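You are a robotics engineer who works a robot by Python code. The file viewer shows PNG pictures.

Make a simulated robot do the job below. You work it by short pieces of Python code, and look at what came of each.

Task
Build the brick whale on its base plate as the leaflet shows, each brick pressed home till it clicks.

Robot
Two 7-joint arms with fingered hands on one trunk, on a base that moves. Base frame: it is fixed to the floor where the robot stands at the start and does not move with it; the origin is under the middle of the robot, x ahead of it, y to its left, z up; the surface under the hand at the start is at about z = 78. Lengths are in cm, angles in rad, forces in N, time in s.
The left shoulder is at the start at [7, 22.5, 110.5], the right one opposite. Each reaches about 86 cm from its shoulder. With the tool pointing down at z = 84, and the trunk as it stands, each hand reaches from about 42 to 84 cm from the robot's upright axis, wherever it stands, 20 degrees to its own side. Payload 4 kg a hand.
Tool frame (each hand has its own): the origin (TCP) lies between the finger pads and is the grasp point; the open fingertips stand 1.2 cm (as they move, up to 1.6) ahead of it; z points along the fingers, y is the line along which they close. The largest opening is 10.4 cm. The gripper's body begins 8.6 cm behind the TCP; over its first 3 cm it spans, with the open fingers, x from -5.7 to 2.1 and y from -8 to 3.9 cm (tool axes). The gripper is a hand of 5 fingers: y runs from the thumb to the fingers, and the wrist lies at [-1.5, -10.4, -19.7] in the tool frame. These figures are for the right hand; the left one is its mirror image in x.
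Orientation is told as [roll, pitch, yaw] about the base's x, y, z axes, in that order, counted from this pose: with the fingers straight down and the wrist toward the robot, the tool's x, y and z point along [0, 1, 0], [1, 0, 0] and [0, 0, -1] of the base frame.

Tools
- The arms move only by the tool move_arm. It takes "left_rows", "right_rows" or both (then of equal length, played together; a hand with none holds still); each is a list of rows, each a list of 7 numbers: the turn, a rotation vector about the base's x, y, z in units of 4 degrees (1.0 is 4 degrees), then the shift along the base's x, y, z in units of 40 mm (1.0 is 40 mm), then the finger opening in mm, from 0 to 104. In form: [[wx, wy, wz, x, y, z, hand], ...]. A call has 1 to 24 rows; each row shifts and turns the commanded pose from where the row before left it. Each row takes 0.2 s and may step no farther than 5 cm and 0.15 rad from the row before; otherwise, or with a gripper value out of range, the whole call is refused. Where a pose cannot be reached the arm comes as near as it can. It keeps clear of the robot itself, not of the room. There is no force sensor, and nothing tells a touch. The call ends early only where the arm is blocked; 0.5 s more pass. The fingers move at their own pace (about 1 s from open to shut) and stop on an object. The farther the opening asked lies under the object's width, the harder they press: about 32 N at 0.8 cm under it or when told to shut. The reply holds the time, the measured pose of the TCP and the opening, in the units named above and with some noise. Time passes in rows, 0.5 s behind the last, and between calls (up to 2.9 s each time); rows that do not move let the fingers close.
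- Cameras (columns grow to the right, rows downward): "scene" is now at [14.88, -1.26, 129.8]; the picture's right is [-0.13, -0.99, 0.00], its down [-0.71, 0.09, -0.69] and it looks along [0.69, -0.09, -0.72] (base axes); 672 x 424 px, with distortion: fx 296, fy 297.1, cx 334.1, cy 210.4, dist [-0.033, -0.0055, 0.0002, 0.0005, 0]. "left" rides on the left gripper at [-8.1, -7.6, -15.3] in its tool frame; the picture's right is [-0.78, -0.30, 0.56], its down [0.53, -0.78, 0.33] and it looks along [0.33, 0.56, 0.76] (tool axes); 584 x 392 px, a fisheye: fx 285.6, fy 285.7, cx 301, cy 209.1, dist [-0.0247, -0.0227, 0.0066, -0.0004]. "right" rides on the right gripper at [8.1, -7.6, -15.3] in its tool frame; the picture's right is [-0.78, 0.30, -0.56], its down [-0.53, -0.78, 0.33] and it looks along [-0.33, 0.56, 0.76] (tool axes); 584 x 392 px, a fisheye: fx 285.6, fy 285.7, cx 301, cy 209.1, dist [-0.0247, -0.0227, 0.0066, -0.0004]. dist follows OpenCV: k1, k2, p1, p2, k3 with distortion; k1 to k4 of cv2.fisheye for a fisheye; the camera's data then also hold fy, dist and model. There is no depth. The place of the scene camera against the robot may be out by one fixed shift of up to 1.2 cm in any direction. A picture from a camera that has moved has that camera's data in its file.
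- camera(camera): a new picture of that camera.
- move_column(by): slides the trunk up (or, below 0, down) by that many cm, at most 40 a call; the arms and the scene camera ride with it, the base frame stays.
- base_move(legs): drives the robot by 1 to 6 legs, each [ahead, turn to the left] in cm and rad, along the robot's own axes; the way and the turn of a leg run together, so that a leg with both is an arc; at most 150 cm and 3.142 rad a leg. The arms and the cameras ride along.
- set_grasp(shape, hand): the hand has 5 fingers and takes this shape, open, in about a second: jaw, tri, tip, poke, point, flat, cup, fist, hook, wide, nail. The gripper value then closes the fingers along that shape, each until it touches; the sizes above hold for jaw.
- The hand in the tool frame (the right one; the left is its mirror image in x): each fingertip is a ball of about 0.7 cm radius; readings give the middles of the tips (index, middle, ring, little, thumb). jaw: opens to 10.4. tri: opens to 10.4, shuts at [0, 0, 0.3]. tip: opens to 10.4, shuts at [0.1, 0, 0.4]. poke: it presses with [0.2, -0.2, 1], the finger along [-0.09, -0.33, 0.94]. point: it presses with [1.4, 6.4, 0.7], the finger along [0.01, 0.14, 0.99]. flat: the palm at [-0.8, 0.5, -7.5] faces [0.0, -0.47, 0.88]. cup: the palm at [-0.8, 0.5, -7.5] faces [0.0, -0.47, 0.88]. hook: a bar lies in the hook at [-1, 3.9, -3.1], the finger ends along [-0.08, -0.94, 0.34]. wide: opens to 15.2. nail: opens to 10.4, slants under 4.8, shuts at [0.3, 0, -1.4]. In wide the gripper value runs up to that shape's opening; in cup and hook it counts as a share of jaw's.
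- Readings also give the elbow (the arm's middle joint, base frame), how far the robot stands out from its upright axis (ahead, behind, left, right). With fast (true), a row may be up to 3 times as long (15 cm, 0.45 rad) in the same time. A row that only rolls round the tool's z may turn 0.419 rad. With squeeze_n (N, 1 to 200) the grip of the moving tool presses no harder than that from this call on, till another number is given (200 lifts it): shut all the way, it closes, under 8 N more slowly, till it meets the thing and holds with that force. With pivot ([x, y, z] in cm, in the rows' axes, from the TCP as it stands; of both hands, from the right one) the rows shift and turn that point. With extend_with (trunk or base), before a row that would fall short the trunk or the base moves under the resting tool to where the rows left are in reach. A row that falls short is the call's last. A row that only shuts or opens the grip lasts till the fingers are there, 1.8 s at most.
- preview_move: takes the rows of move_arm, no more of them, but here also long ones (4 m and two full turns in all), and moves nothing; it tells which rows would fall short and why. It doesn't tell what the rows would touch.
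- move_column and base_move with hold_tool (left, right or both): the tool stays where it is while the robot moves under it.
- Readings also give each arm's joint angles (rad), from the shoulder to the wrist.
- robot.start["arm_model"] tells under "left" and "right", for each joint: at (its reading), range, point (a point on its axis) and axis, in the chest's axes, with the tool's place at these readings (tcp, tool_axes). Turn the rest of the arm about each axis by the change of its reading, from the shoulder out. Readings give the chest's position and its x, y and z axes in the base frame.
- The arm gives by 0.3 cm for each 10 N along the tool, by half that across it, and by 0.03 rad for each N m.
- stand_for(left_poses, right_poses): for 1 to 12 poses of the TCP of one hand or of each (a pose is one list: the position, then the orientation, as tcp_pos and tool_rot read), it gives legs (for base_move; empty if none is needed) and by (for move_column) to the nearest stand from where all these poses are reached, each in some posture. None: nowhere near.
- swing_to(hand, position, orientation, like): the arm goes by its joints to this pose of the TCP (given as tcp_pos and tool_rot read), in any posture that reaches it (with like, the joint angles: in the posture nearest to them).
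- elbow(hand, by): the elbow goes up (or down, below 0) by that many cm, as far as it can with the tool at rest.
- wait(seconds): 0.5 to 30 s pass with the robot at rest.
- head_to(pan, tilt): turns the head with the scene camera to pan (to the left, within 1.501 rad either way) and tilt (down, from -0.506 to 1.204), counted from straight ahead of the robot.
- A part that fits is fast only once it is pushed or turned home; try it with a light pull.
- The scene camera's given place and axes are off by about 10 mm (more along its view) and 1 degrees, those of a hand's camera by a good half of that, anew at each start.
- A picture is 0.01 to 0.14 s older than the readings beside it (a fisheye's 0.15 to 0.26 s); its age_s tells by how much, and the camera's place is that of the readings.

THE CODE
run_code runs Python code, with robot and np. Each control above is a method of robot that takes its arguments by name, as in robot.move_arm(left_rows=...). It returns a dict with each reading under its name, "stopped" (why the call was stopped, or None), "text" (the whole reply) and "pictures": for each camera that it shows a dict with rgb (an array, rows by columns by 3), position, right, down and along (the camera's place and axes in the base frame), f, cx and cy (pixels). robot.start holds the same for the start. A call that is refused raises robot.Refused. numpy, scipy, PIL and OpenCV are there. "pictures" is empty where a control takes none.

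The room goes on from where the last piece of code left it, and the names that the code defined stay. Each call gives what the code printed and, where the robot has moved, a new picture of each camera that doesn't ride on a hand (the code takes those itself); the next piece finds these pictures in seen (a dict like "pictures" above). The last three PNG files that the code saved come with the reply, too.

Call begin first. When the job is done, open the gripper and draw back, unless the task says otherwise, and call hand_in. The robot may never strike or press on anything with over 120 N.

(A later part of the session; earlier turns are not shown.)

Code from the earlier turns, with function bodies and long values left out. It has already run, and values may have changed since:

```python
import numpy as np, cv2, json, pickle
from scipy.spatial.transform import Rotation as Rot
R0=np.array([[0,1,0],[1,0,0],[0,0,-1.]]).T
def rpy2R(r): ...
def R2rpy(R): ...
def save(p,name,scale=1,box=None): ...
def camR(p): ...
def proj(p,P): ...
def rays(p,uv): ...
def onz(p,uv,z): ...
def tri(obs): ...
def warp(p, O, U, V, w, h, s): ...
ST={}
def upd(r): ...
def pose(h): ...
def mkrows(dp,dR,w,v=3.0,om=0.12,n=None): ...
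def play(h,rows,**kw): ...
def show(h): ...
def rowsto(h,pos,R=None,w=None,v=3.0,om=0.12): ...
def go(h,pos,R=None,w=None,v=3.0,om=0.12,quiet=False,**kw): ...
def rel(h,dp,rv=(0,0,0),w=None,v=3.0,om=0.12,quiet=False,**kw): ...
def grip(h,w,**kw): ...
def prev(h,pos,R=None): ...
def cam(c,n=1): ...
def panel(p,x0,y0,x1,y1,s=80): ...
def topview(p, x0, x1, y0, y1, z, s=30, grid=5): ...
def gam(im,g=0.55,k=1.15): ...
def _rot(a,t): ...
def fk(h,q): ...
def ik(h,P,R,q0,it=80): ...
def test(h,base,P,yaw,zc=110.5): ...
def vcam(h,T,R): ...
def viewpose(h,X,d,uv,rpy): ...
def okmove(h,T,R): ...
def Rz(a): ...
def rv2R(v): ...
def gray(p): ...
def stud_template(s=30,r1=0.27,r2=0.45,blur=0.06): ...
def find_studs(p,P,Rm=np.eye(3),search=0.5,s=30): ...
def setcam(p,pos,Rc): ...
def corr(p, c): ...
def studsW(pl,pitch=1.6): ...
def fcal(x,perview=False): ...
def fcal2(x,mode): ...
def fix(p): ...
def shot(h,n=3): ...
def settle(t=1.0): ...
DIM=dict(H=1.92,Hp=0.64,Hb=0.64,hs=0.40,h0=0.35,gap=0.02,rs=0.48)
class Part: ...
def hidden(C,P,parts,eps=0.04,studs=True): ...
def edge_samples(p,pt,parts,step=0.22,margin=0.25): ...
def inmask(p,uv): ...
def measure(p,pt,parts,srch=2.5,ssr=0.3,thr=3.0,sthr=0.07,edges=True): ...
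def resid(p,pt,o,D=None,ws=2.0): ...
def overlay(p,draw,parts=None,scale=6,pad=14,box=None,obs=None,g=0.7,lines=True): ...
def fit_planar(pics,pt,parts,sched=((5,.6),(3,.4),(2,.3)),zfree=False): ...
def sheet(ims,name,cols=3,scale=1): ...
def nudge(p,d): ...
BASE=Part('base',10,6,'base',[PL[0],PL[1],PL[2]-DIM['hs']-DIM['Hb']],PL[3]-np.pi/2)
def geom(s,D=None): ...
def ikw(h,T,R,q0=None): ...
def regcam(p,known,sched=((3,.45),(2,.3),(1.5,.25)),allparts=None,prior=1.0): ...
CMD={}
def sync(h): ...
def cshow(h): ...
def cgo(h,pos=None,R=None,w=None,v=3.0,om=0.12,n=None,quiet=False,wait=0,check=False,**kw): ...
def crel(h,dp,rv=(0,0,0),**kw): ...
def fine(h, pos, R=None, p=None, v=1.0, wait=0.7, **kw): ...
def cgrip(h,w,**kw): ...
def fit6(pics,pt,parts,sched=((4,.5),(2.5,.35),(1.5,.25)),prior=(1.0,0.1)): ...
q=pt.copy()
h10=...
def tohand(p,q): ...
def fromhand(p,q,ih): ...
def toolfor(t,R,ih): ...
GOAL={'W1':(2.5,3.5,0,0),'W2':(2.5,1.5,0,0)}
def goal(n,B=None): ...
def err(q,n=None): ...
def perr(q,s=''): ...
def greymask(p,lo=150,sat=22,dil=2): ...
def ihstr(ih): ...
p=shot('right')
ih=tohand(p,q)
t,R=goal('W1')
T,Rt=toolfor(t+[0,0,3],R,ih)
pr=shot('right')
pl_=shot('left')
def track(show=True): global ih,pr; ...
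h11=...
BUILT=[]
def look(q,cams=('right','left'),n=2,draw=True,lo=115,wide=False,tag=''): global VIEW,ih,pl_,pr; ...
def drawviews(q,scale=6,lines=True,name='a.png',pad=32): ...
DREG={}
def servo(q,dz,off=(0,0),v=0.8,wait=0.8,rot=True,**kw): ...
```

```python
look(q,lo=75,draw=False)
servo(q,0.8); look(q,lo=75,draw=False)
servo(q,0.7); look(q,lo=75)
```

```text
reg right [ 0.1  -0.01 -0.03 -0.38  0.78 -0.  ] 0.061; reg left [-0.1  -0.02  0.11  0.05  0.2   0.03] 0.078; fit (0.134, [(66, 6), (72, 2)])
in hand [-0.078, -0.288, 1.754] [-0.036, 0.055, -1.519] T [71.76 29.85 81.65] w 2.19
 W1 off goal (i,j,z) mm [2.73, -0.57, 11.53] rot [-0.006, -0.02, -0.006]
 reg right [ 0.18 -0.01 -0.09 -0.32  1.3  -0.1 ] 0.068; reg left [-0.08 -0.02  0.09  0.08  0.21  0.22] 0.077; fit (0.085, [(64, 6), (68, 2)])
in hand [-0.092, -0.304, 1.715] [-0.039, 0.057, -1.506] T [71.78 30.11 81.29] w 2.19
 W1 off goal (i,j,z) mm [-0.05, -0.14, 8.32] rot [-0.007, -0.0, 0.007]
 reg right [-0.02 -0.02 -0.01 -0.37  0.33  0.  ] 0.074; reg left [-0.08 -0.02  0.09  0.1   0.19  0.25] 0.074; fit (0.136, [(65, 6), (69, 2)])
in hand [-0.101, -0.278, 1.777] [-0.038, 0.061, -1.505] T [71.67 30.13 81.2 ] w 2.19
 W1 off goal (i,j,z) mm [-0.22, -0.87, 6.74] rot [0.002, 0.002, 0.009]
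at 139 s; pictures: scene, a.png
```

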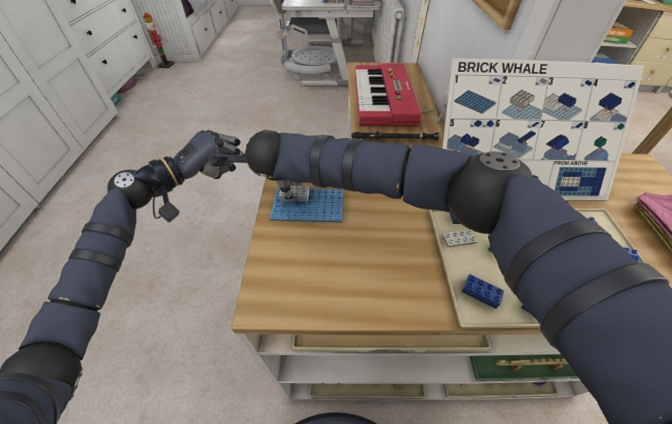

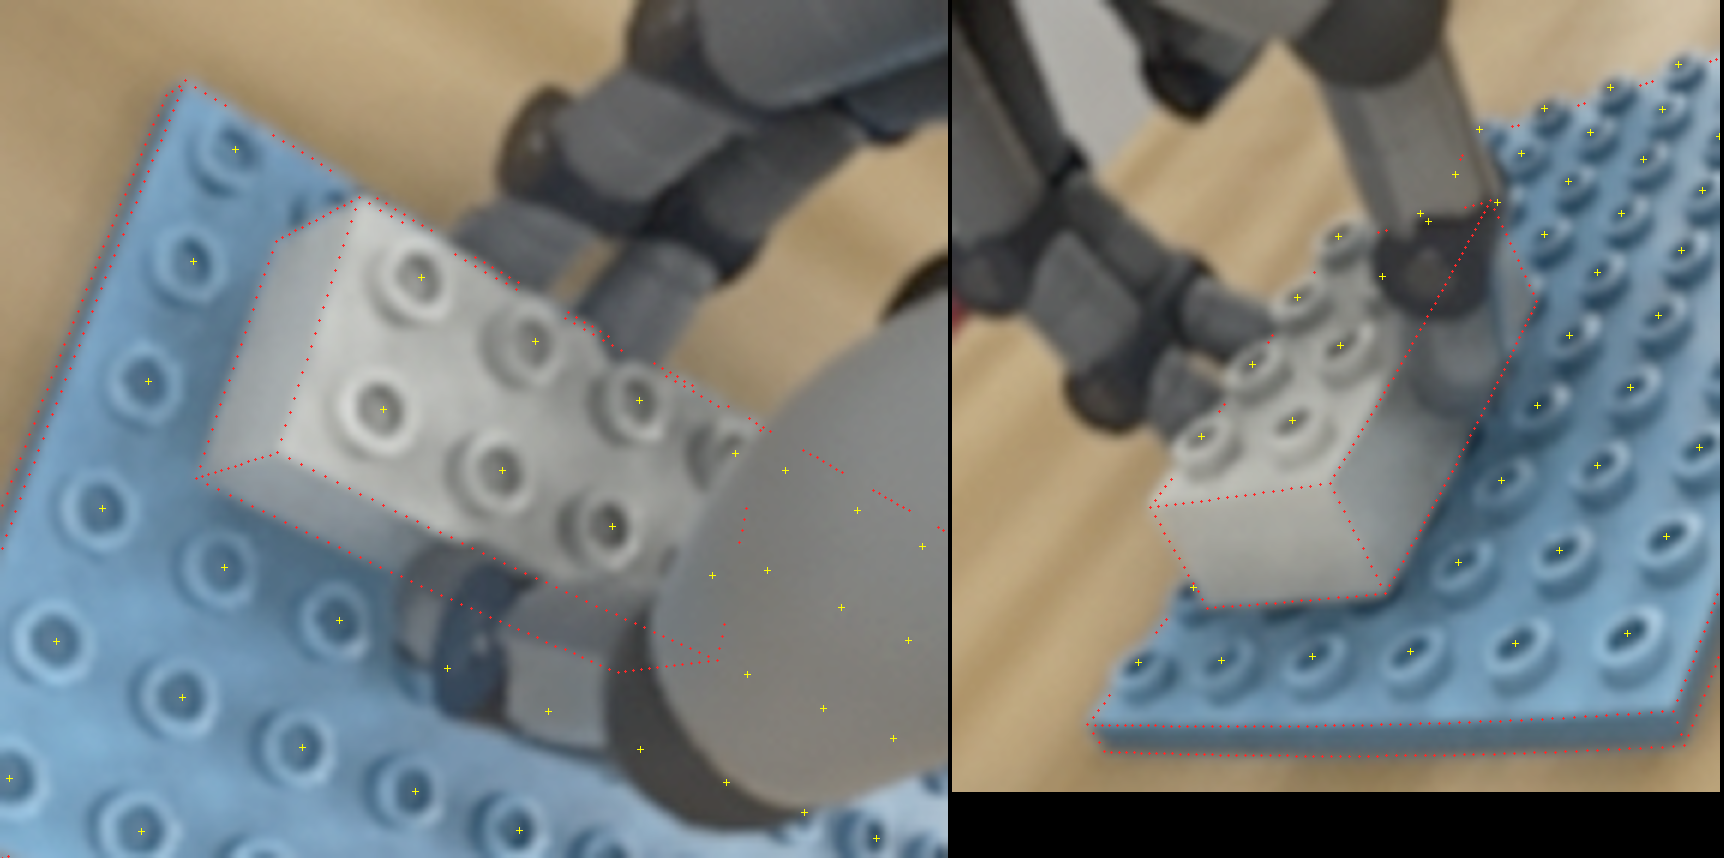

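```python
servo(q,0.55,off=(0,-0.02)); look(q,lo=75,draw=False)
crel('right',[0,0,-0.3],v=0.15,wait=0.5); look(q,lo=75,draw=False)
crel('right',[0,0,-0.3],v=0.15,wait=0.5); look(q,lo=75)
```

```text
reg right [ 0.09  0.01 -0.07 -0.38  0.75 -0.04] 0.069; reg left [-0.09 -0.01  0.09 -0.02  0.16  0.21] 0.081; fit (0.149, [(66, 6), (66, 3)])
in hand [-0.098, -0.286, 1.734] [-0.036, 0.056, -1.506] T [71.84 30.06 81.06] w 2.19
 W1 off goal (i,j,z) mm [0.63, 0.72, 5.84] rot [0.006, -0.004, -0.006]
right at [71.94 30.09 80.93] [-0.05, -0.053, 0.038] | off cmd [0.19 0.19 0.29] [0.005, -0.001, -0.004] w 2.27 q [1.4, -0.1, -1.6, 1.1, 0.7, -1.4, 1.4]
 reg right [ 0.04 -0.01  0.02 -0.45  0.75 -0.09] 0.065; reg left [-0.09 -0.02  0.09 -0.    0.13  0.23] 0.079; fit (0.106, [(64, 6), (67, 2)])
in hand [-0.097, -0.307, 1.702] [-0.043, 0.066, -1.51] T [71.88 30.07 80.88] w 2.27
 W1 off goal (i,j,z) mm [0.51, 0.9, 4.31] rot [0.0, 0.007, -0.011]
right at [71.89 30.11 80.93] [-0.051, -0.057, 0.04] | off cmd [0.14 0.21 0.59] [0.004, -0.005, -0.002] w 2.32 q [1.4, -0.1, -1.6, 1.1, 0.7, -1.4, 1.4]
 reg right [ 0.06 -0.01 -0.06 -0.44  1.04 -0.12] 0.065; reg left [-0.1  -0.02  0.09 -0.04  0.17  0.16] 0.075; fit (0.123, [(62, 6), (62, 2)])
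in hand [-0.107, -0.297, 1.629] [-0.055, 0.066, -1.528] T [71.85 30.06 80.8 ] w 2.32
 W1 off goal (i,j,z) mm [0.67, 0.58, 4.28] rot [-0.011, 0.008, -0.029]
at 142 s; pictures: scene, a.png
```

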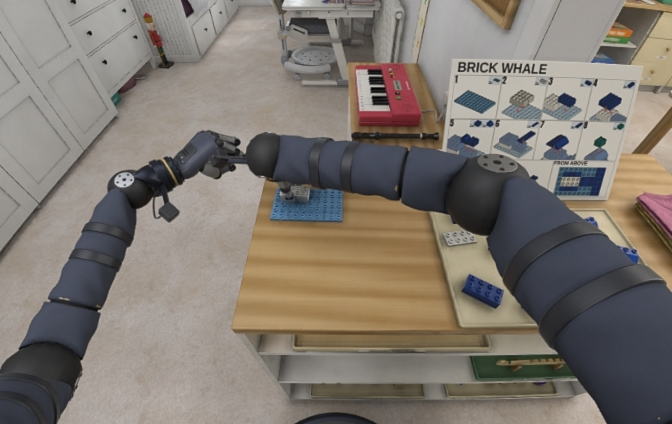

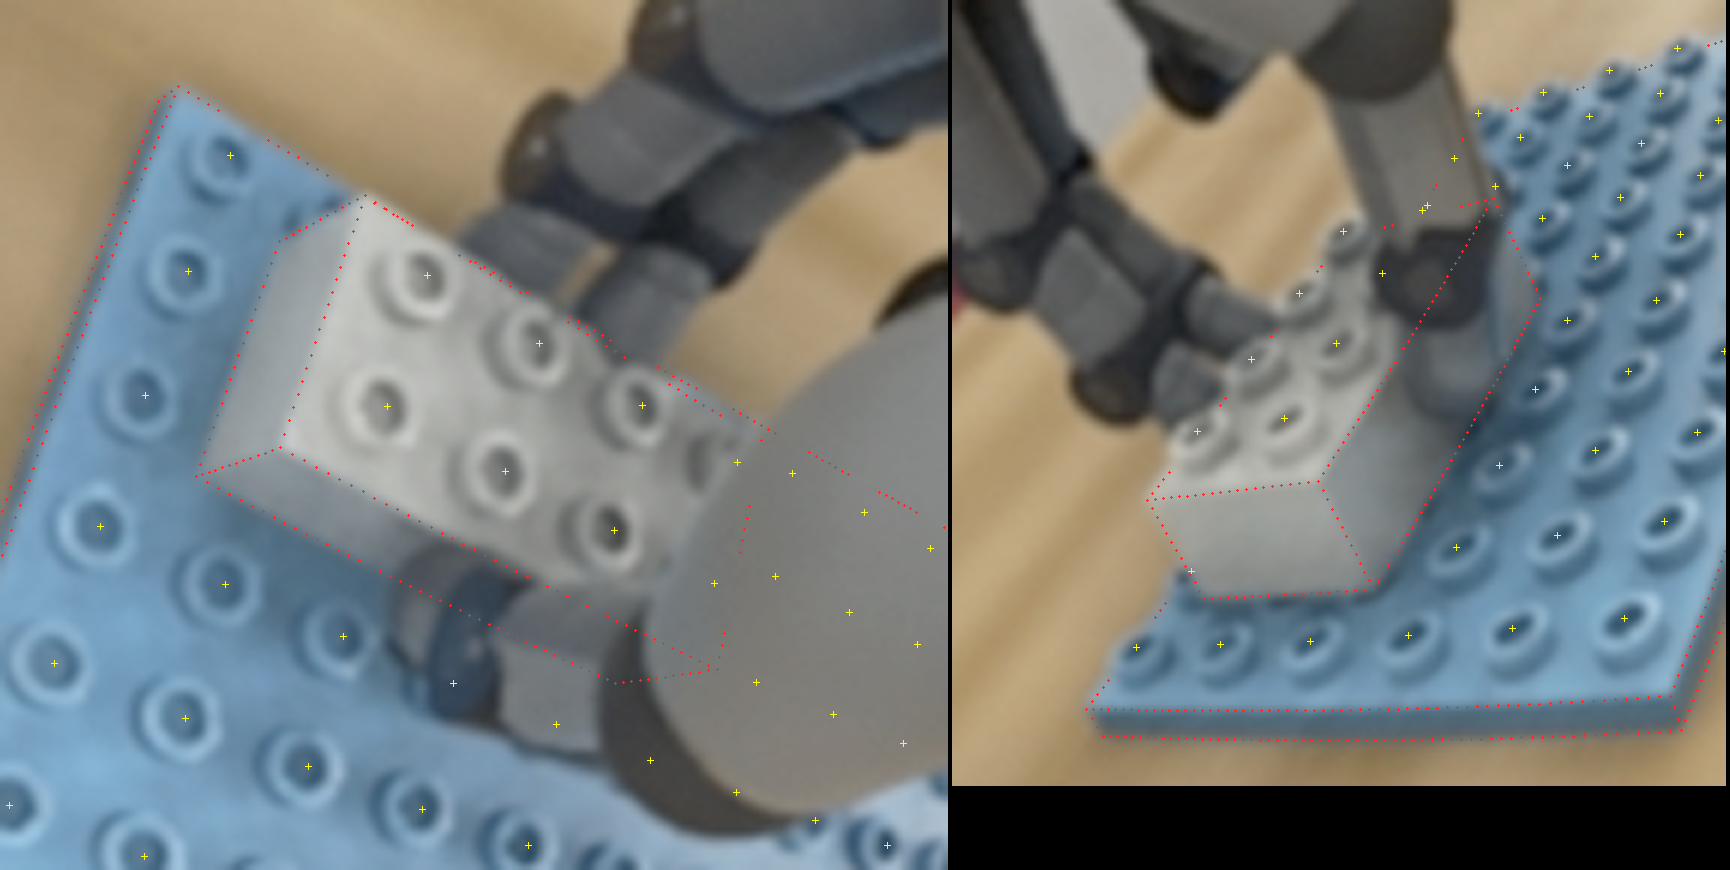

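```python
crel('right',[0,0,0.55],v=0.3,wait=0.5); look(q,lo=75,draw=False)
def nudge_xy(q,gain=1.0,rot=True,dz=0,off=(0,0),wait=0.6):
    e,r=err(q); d=-BASE.R@np.r_[(e[:2]-off)*gain,0]+[0,0,dz]
    crel('right',d,(0,0,-r[2]*gain if rot else 0),v=0.15,wait=wait,quiet=True)
nudge_xy(q); look(q,lo=75,draw=False)
nudge_xy(q); look(q,lo=75,draw=False)
```

```text
right at [71.82 30.13 81.05] [-0.051, -0.055, 0.04] | off cmd [0.07 0.23 0.16] [0.004, -0.003, -0.002] w 2.34 q [1.4, -0.1, -1.6, 1.1, 0.7, -1.4, 1.4]
 reg right [ 0.12 -0.03  0.03 -0.47  0.77 -0.1 ] 0.068; reg left [-0.08 -0.02  0.09  0.02  0.26  0.05] 0.071; fit (0.096, [(64, 6), (67, 3)])
in hand [-0.098, -0.287, 1.706] [-0.035, 0.063, -1.543] T [71.85 30.07 81.04] w 2.34
 W1 off goal (i,j,z) mm [0.47, 0.76, 5.84] rot [0.01, 0.005, -0.044]
 reg right [ 0.08 -0.07 -0.05 -0.21  1.06 -0.1 ] 0.082; reg left [-0.07 -0.02  0.08  0.04  0.24  0.09] 0.08; fit (0.153, [(66, 6), (67, 3)])
in hand [-0.13, -0.272, 1.738] [-0.033, 0.063, -1.53] T [71.77 30.08 81.04] w 2.34
 W1 off goal (i,j,z) mm [0.7, 0.18, 5.57] rot [0.009, 0.006, 0.013]
 reg right [ 0.03 -0.06  0.   -0.41  0.67 -0.02] 0.083; reg left [-0.08 -0.04  0.09  0.08  0.22 -0.01] 0.076; fit (0.131, [(67, 6), (62, 2)])
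in hand [-0.148, -0.291, 1.702] [-0.032, 0.062, -1.517] T [71.77 30.19 81.02] w 2.18
 W1 off goal (i,j,z) mm [-0.23, 0.09, 5.72] rot [0.012, 0.003, 0.017]
at 146 s; pictures: scene
```

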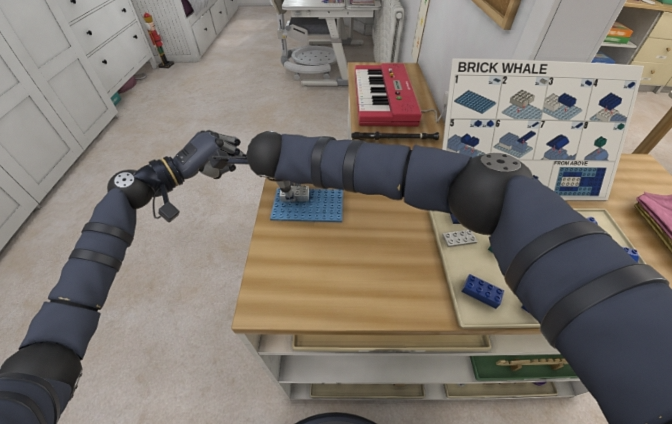

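```python
crel('right',[0,0,-0.3],(0,0,-0.014),v=0.15,wait=0.3); look(q,lo=75,draw=False)
crel('right',[0,0,-0.3],v=0.15,wait=0.3); look(q,lo=75,draw=False)
crel('right',[0,0,-0.3],v=0.15,wait=0.3); look(q,lo=75)
```

```text
Traceback (most recent call last):
  File "code33", line 2, in <module>
    crel('right',[0,0,-0.3],(0,0,-0.014),v=0.15,wait=0.3); look(q,lo=75,draw=False)
    ~~~~^^^^^^^^^^^^^^^^^^^^^^^^^^^^^^^^^^^^^^^^^^^^^^^^^
Refused: 0.3 is not a number from 0.5 to 30
at 146 s; pictures: scene
```

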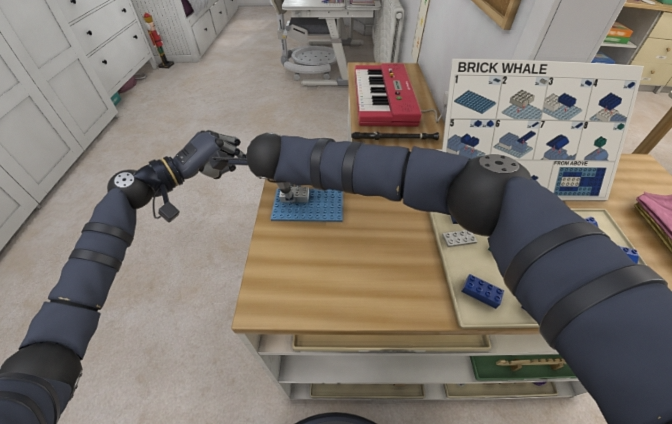

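```python
look(q,lo=75,draw=False)
crel('right',[0,0,-0.3],v=0.15,wait=0.5); look(q,lo=75,draw=False)
crel('right',[0,0,-0.3],v=0.15,wait=0.5); look(q,lo=75)
```

```text
reg right [ 0.12 -0.03 -0.02 -0.53  0.97 -1.36] 0.068; reg left [ 0.11 -0.04  0.09  0.08  0.04 -1.21] 0.075; fit (0.124, [(63, 6), (63, 4)])
in hand [-0.149, -0.274, 1.683] [-0.014, 0.064, -1.509] T [71.72 30.21 80.83] w 2.2
 W1 off goal (i,j,z) mm [-0.49, -0.25, 4.05] rot [0.029, 0.005, -0.0]
right at [71.67 30.2  80.81] [-0.05, -0.058, 0.058] | off cmd [0.03 0.19 0.52] [0.005, -0.005, -0.001] w 2.26 q [1.4, -0.1, -1.6, 1.1, 0.7, -1.3, 1.4]
 reg right [ 0.18  0.05 -0.07 -0.44  1.07 -1.65] 0.075; reg left [ 0.12 -0.03  0.09  0.    0.11 -1.54] 0.087; fit (0.1, [(65, 6), (64, 3)])
in hand [-0.162, -0.267, 1.631] [-0.026, 0.064, -1.503] T [71.72 30.22 80.71] w 2.26
 W1 off goal (i,j,z) mm [-0.5, -0.23, 3.32] rot [0.017, 0.006, 0.0]
right at [71.7  30.18 80.77] [-0.05, -0.058, 0.056] | off cmd [0.06 0.17 0.78] [0.005, -0.005, -0.003] w 2.33 q [1.4, -0.1, -1.6, 1.1, 0.7, -1.3, 1.4]
 reg right [ 0.17  0.09 -0.07 -0.38  1.04 -1.56] 0.075; reg left [ 0.2  -0.01  0.13  0.03  0.04 -1.56] 0.079; fit (0.116, [(64, 6), (61, 2)])
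in hand [-0.175, -0.295, 1.583] [-0.029, 0.06, -1.502] T [71.74 30.23 80.67] w 2.33
 W1 off goal (i,j,z) mm [-0.52, -0.28, 3.42] rot [0.015, 0.002, 0.001]
at 148 s; pictures: scene, a.png
```

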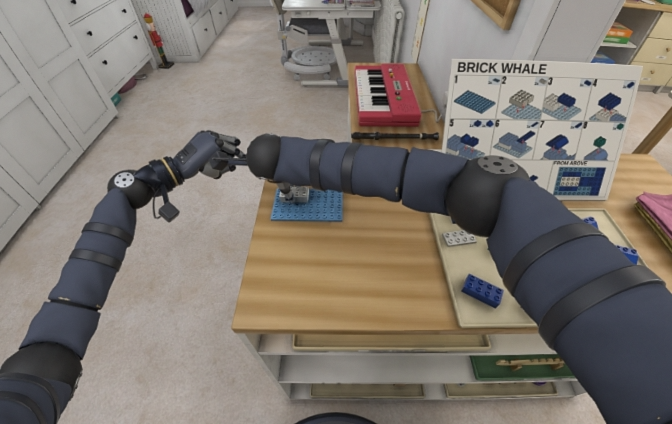

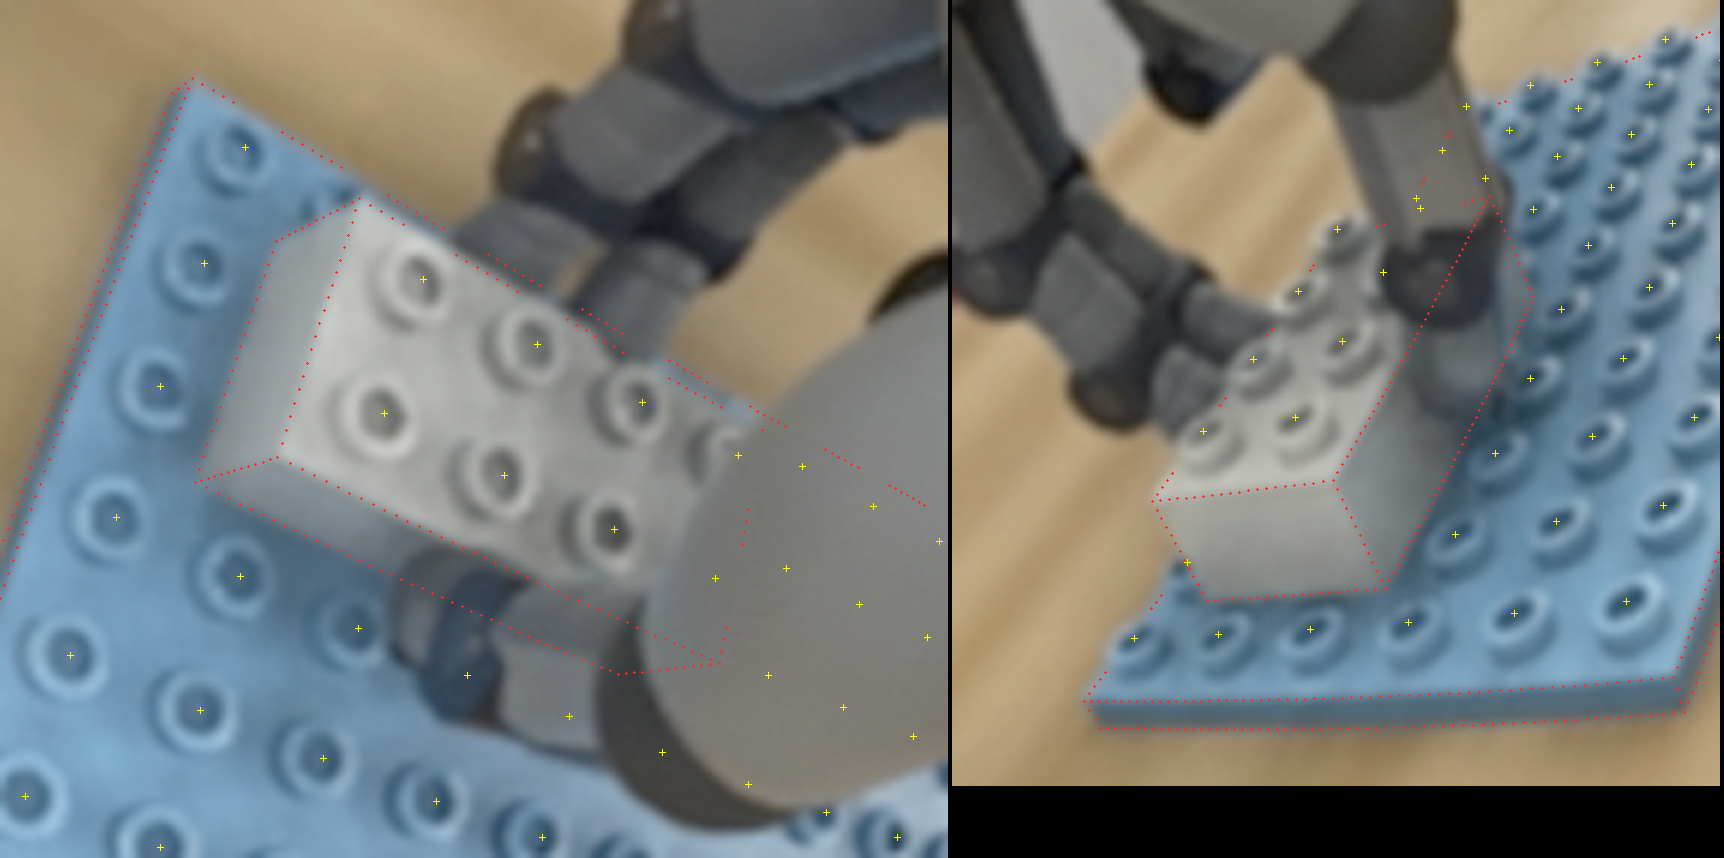

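```python
h12=r'''
def moveall(dR,dt,objs):
    for o in objs: o.t=dR@o.t+dt; o.R=dR@o.R
def look(q,cams=('right','left'),n=2,draw=True,lo=115,wide=False,tag='',verbose=False,regwide=False):
    global pr,pl_,ih,VIEW
    VIEW=[]; known=[BASE]+BUILT; allp=known+([q] if q else []); s=''
    raw=[shot(c,n) for c in cams]; held=q is not None and ih is not None and 'right' in cams
    if held: fromhand(raw[0],q,ih)
    mv=[]
    for c,p in zip(cams,raw):
        p['mask']=greymask(p,lo)
        p2,d,m=regcam(p,known,allparts=allp,sched=((6,.7),(4,.5),(2,.3),(1.5,.25)) if regwide else ((3,.45),(2,.3),(1.5,.25))); VIEW.append(p2)
        dR=rv2R(d[3:]); mv.append(np.r_[(p['T']+d[:3]+dR@(BASE.t-p['T'])-BASE.t)[:2],d[5]])
        s+=' %s %s %.2f;'%(c,np.round(d*[1,1,1,100,100,100],2).tolist() if verbose else '',m)
    mv=np.mean(mv,0); dR=Rz(-mv[2]); dt=BASE.t-dR@BASE.t-np.r_[mv[:2],0]
    moveall(dR,dt,known)
    for k,p in enumerate(VIEW):
        z=setcam(p,dR@p['position']+dt,dR@camR(p)); z['T']=dR@p['T']+dt; z['R']=dR@p['R']; VIEW[k]=z
    s+=' base %.2f %.2f %.3f'%(BASE.t[0],BASE.t[1],BASE.yaw()+np.pi/2)
    if 'right' in cams: pr=VIEW[0]
    if 'left' in cams: pl_=VIEW[-1]
    if q is not None:
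        if held: fromhand(pr,q,ih)
        else: moveall(dR,dt,[q])
        m=fit6(VIEW,q,allp,sched=((7,.7),(4,.5),(2.5,.35),(1.5,.25)) if wide else ((4,.5),(2.5,.35),(1.5,.25)))
        s+=' fit %s'%(m,)
        if held: ih=tohand(pr,q); s+=' '+ihstr(ih)+' w %.2f'%ST['right_width']
        if 'right' in cams: s+=' dz %.2f'%(pr['T'][2]-CMD['right'][0][2])
        print(s); perr(q,'  ==>'+tag)
    else: print(s)
    if draw: drawviews(q)
'''
open('h12.py','w').write(h12); exec(h12)
crel('right',[0,0,-0.35],v=0.15,wait=0.5); look(q,lo=75,draw=False)
crel('right',[0,0,-0.35],v=0.15,wait=0.5); look(q,lo=75)
```

```text
right at [71.66 30.14 80.6 ] [-0.049, -0.06, 0.056] | off cmd [0.02 0.13 0.96] [0.007, -0.007, -0.003] w 2.4 q [1.4, -0.1, -1.6, 1.1, 0.7, -1.3, 1.4]
 right  0.09; left  0.08; base 70.32 26.49 0.126 fit (0.122, [(63, 6), (58, 4)]) in hand [-0.156, -0.313, 1.493] [-0.038, 0.054, -1.502] w 2.40 dz 0.90
  ==> W1 off goal (i,j,z) mm [-0.46, -0.25, 3.08] rot [0.009, -0.003, 0.0]
right at [71.54 30.21 80.33] [-0.047, -0.057, 0.057] | off cmd [-0.1   0.2   1.04] [0.008, -0.004, -0.002] w 2.52 q [1.4, -0.1, -1.6, 1.1, 0.7, -1.3, 1.4]
 right  0.08; left  0.07; base 70.30 26.51 0.126 fit (0.13, [(63, 6), (58, 4)]) in hand [-0.266, -0.271, 1.355] [-0.037, 0.022, -1.501] w 2.52 dz 1.06
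  ==> W1 off goal (i,j,z) mm [-0.33, -0.21, 2.57] rot [0.008, -0.032, -0.0]
at 151 s; pictures: scene, a.png
```

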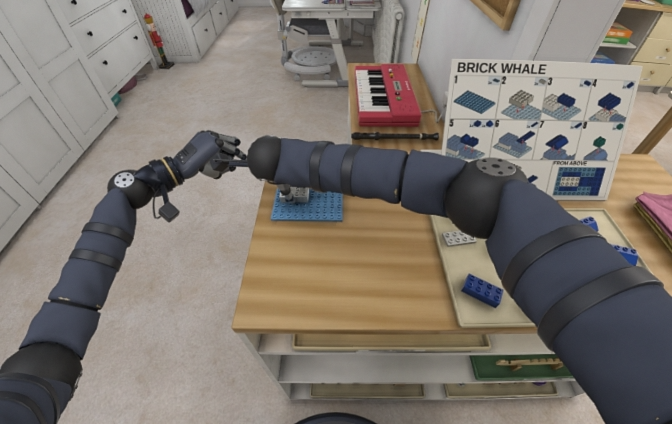

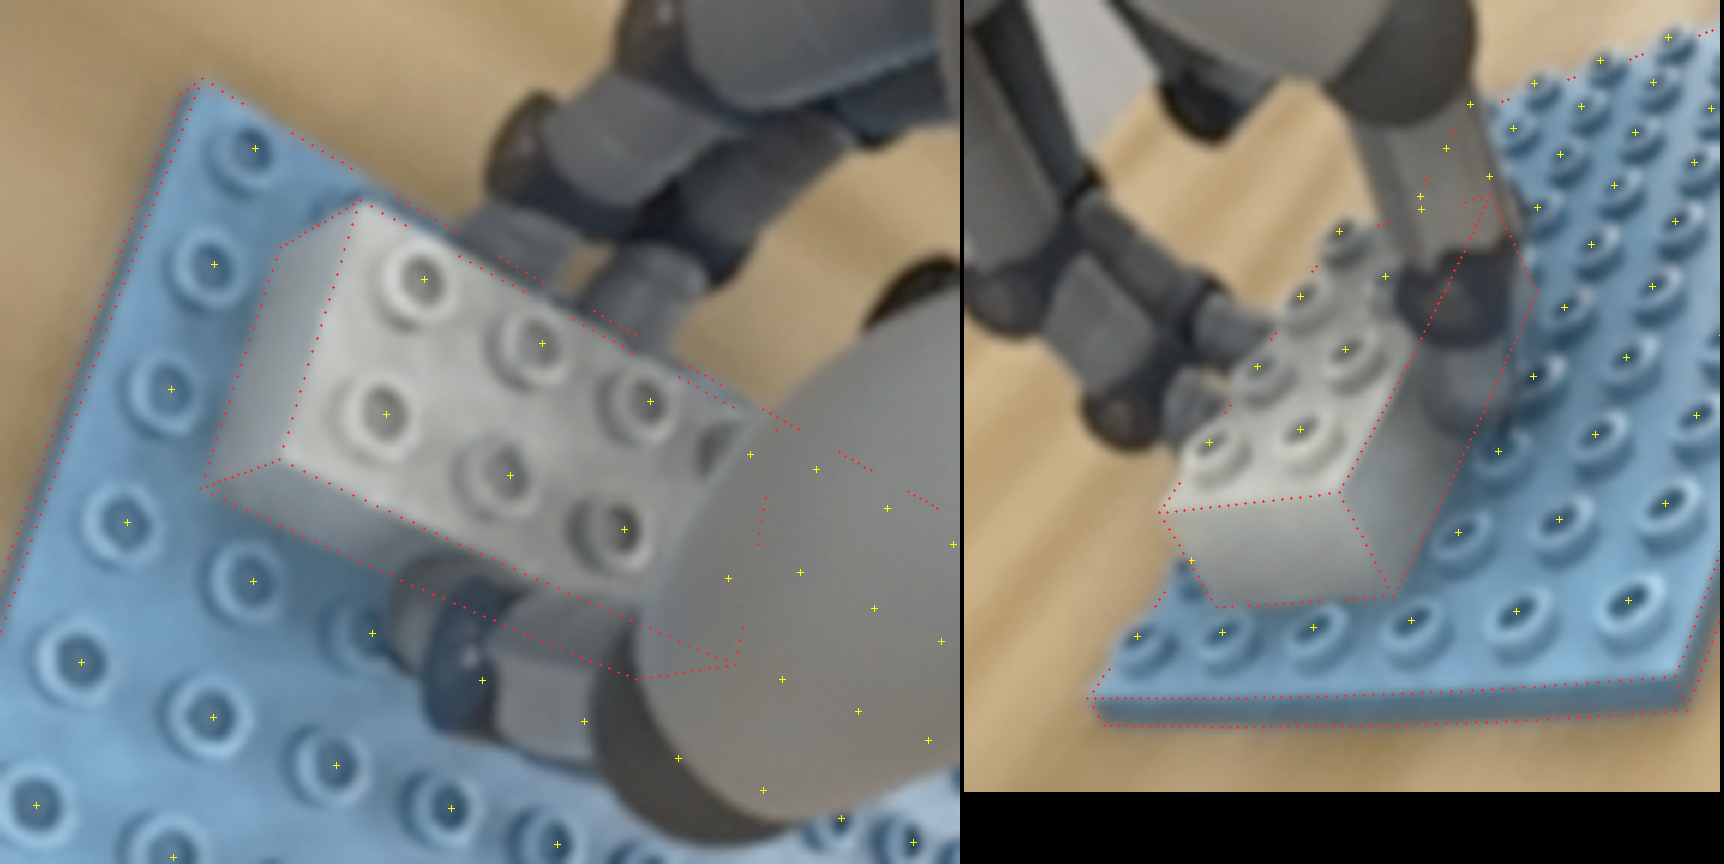

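```python
crel('right',[0,0,0.85],v=0.3)
cgo('right',w=40,n=1,quiet=True); cgo('right',w=52,n=1,quiet=True)
crel('right',[0,0,2],v=0.7); ih=None
cgo('right',CMD['right'][0]+[0,0,4],[0,0,0.126],wait=0.5)
upd(robot.set_grasp(shape='poke',hand='right')); cgrip('right',0,squeeze_n=200)
look(q,lo=75)
```

```text
right at [71.55 30.19 80.39] [-0.048, -0.054, 0.061] | off cmd [-0.09  0.18  0.25] [0.007, -0.001, 0.002] w 2.53 q [1.4, -0.1, -1.6, 1.1, 0.7, -1.3, 1.4]
right at [71.85 30.04 82.26] [-0.052, -0.056, 0.058] | off cmd [0.21 0.03 0.12] [0.003, -0.004, -0.001] w 5.16 q [1.4, -0.1, -1.6, 1.1, 0.7, -1.4, 1.4]
right at [71.77 30.23 86.15] [0.003, -0.003, 0.121] | off cmd [0.13 0.22 0.01] [0.003, -0.003, -0.005] w 5.16 q [1.4, -0.0, -1.5, 1.2, 0.8, -1.4, 1.3]
width 0.02 [[0.22, 0.13, 0.35], [-0.82, -0.4, -4.73], [-2.57, -0.83, -5.57], [-3.74, -0.81, -6.16], [0.65, -0.38, -4.05]]
 right  0.07; left  0.08; base 70.10 26.58 0.139 fit (0.138, [(128, 7), (108, 8)]) dz 0.00
  ==> W1 off goal (i,j,z) mm [-0.43, -0.19, 2.66] rot [0.009, -0.03, 0.002]
at 159 s; pictures: scene, a.png
```

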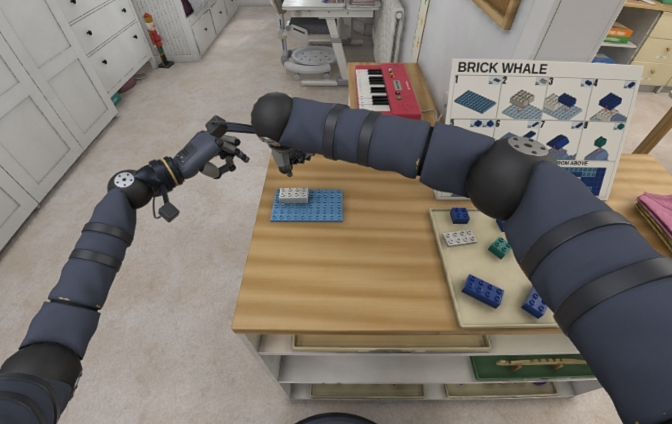

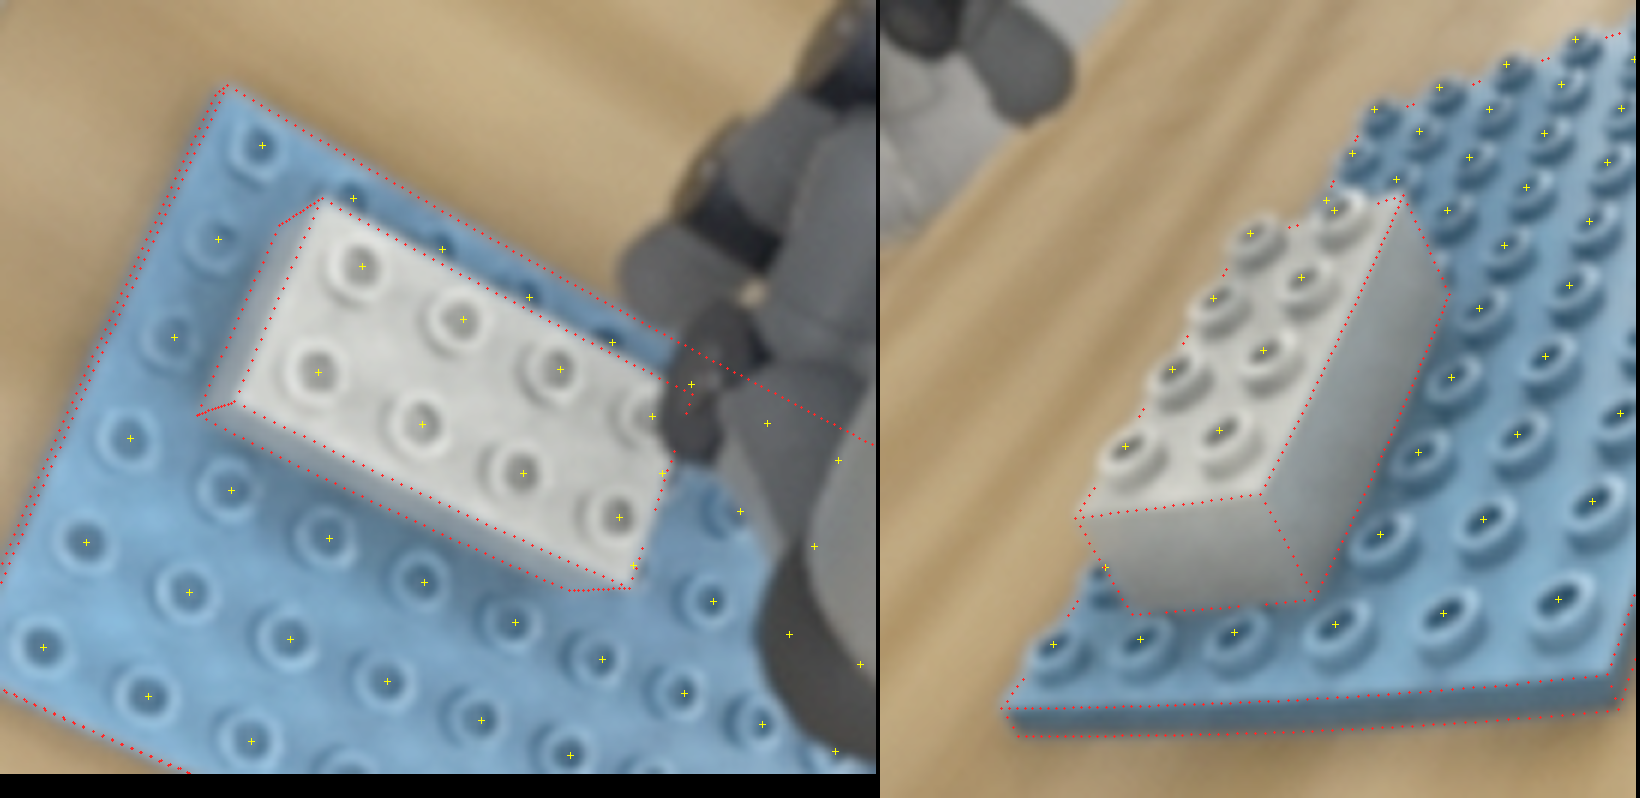

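```python
def over(q,loc=(0,0),dz=0.5,R=None,tip=None,v=1.5):
    R=rpy2R([0,0,BASE.yaw()+np.pi/2]) if R is None else R
    tip=np.array(ST['right_fingertips'][0]) if tip is None else np.array(tip)
    X=q.W([loc[0],loc[1],q.h()])+[0,0,0.7+dz]
    fine('right',X-R@tip,R,pr,v=v,quiet=True)
def tipinfo(q):
    t=pr['T']+pr['R']@np.array(ST['right_fingertips'][0]); print('   tip in part',np.round(q.R.T@(t-q.t)-[0,0,q.h()],2),'tip',ST['right_fingertips'][0])
over(q,dz=1.0); look(q,lo=75,draw=False); tipinfo(q)
over(q,dz=0.3); look(q,lo=75,draw=False); tipinfo(q)
for k in range(3):
    crel('right',[0,0,-0.5],v=0.25,wait=0.5,quiet=True); look(q,lo=75,draw=(k==2)); tipinfo(q)
```

```text
right  0.09; left  0.07; base 70.07 26.54 0.140 fit (0.121, [(109, 5), (105, 7)]) dz 0.07
  ==> W1 off goal (i,j,z) mm [-0.42, -0.16, 2.59] rot [0.011, -0.029, -0.001]
   tip in part [ 0.07 -0.18  1.84] tip [0.28, -0.03, 0.28]
 right  0.10; left  0.07; base 70.14 26.56 0.140 fit (0.117, [(101, 4), (106, 6)]) dz 0.04
  ==> W1 off goal (i,j,z) mm [-0.34, -0.11, 2.42] rot [0.006, -0.029, -0.0]
   tip in part [-0.   -0.08  0.99] tip [0.28, -0.03, 0.28]
 right  0.11; left  0.07; base 70.13 26.56 0.139 fit (0.107, [(94, 4), (105, 4)]) dz 0.18
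  ==> W1 off goal (i,j,z) mm [-0.47, -0.21, 2.64] rot [0.01, -0.029, -0.003]
   tip in part [-0.13 -0.08  0.65] tip [0.31, 0.02, 0.24]
 right  0.11; left  0.09; base 70.14 26.51 0.141 fit (0.094, [(93, 4), (107, 4)]) dz 0.62
  ==> W1 off goal (i,j,z) mm [-0.46, -0.29, 2.71] rot [0.008, -0.03, -0.002]
   tip in part [ 0.02 -0.13  0.53] tip [0.18, -0.1, 0.29]
 right  0.12; left  0.07; base 70.09 26.57 0.139 fit (0.112, [(90, 4), (94, 4)]) dz 1.07
  ==> W1 off goal (i,j,z) mm [-0.42, -0.27, 2.04] rot [-0.031, -0.04, -0.004]
   tip in part [ 0.   -0.23  0.55] tip [0.18, -0.1, 0.29]
at 166 s; pictures: scene, a.png
```

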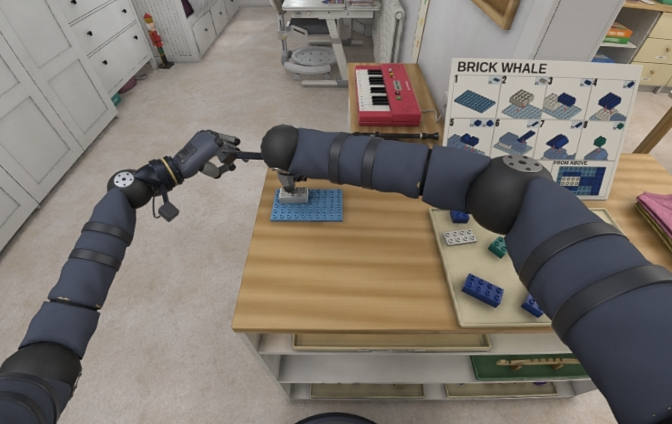

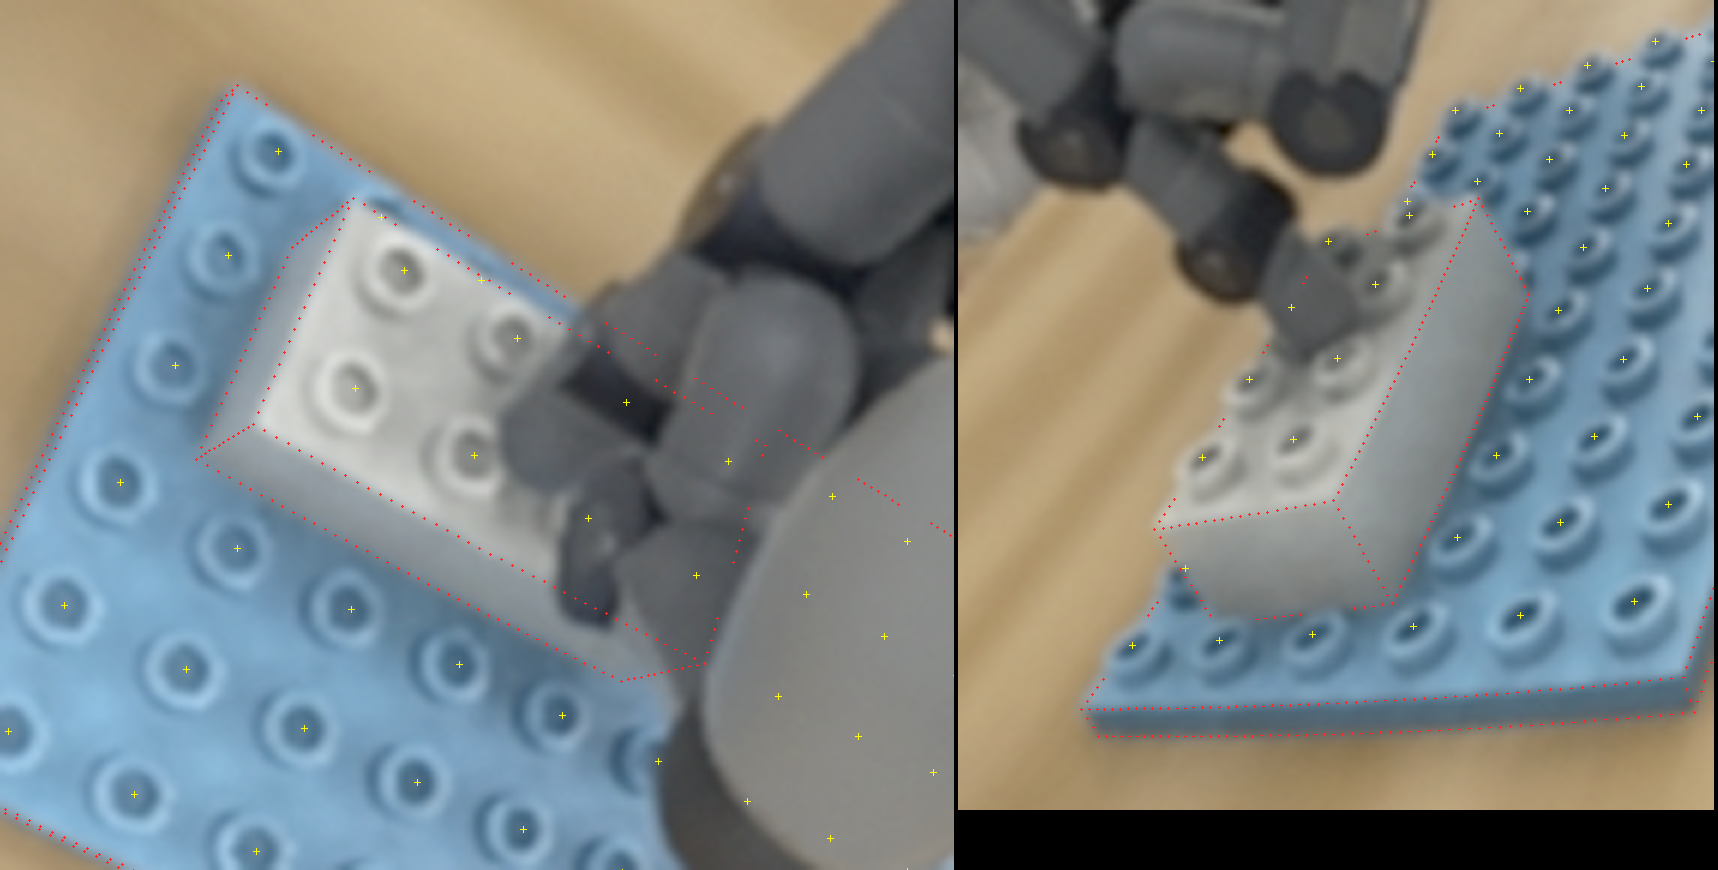

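```python
for k in range(2):
    crel('right',[0,0,-0.4],v=0.2,wait=0.5,quiet=True); look(q,lo=75,draw=(k==1)); tipinfo(q)
```

```text
right  0.13; left  0.07; base 70.14 26.60 0.140 fit (0.117, [(93, 4), (94, 6)]) dz 1.48
  ==> W1 off goal (i,j,z) mm [-0.51, -0.29, 1.87] rot [-0.003, -0.043, -0.005]
   tip in part [ 0.02 -0.09  0.55] tip [0.17, -0.05, 0.32]
 right  0.12; left  0.07; base 70.17 26.62 0.140 fit (0.119, [(97, 4), (91, 5)]) dz 1.69
  ==> W1 off goal (i,j,z) mm [-0.41, -0.17, 0.26] rot [-0.0, 0.004, -0.002]
   tip in part [-0.2   0.05  0.74] tip [0.38, -0.08, 0.1]
at 169 s; pictures: scene, a.png
```

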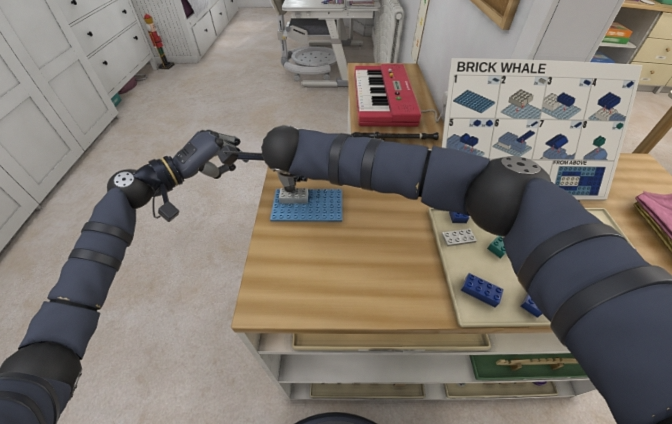

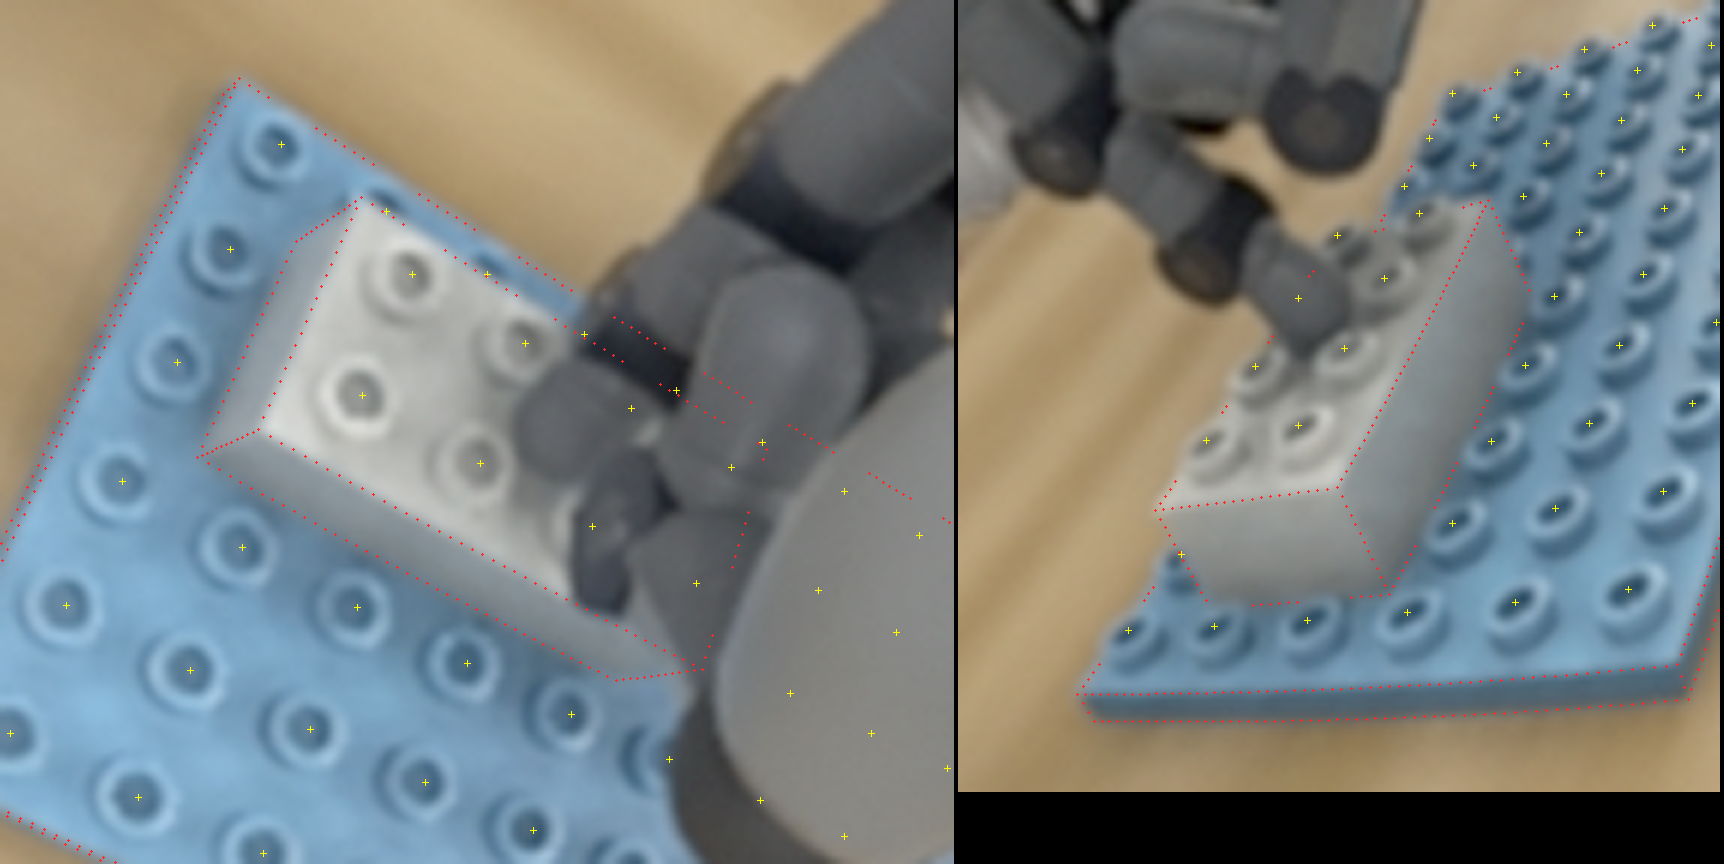

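```python
crel('right',[0,0,-0.25],v=0.2,wait=0.5,quiet=True); look(q,lo=75,draw=False); tipinfo(q)
crel('right',[0,0,2.2],v=0.4,quiet=True); crel('right',[0,-2,5],v=1.5,wait=0.6)
look(q,lo=75,n=3)
```

```text
right  0.11; left  0.07; base 70.12 26.58 0.140 fit (0.124, [(95, 4), (91, 4)]) dz 1.82
  ==> W1 off goal (i,j,z) mm [-0.48, -0.16, 0.26] rot [0.003, 0.005, -0.002]
   tip in part [-0.09 -0.2   0.7 ] tip [0.3, -0.42, 0.01]
right at [71.26 27.78 86.98] [0.007, -0.014, 0.144] | off cmd [0.13 0.18 0.2 ] [0.005, 0.0, -0.001] w 0.02 q [1.4, 0.1, -1.5, 1.3, 0.8, -1.4, 1.3]
 right  0.07; left  0.19; base 70.46 26.61 0.117 fit (0.194, [(102, 0), (93, 3)]) dz 0.23
  ==> W1 off goal (i,j,z) mm [-0.07, -0.8, 1.01] rot [-0.085, -0.018, -0.074]
at 174 s; pictures: scene, a.png
```

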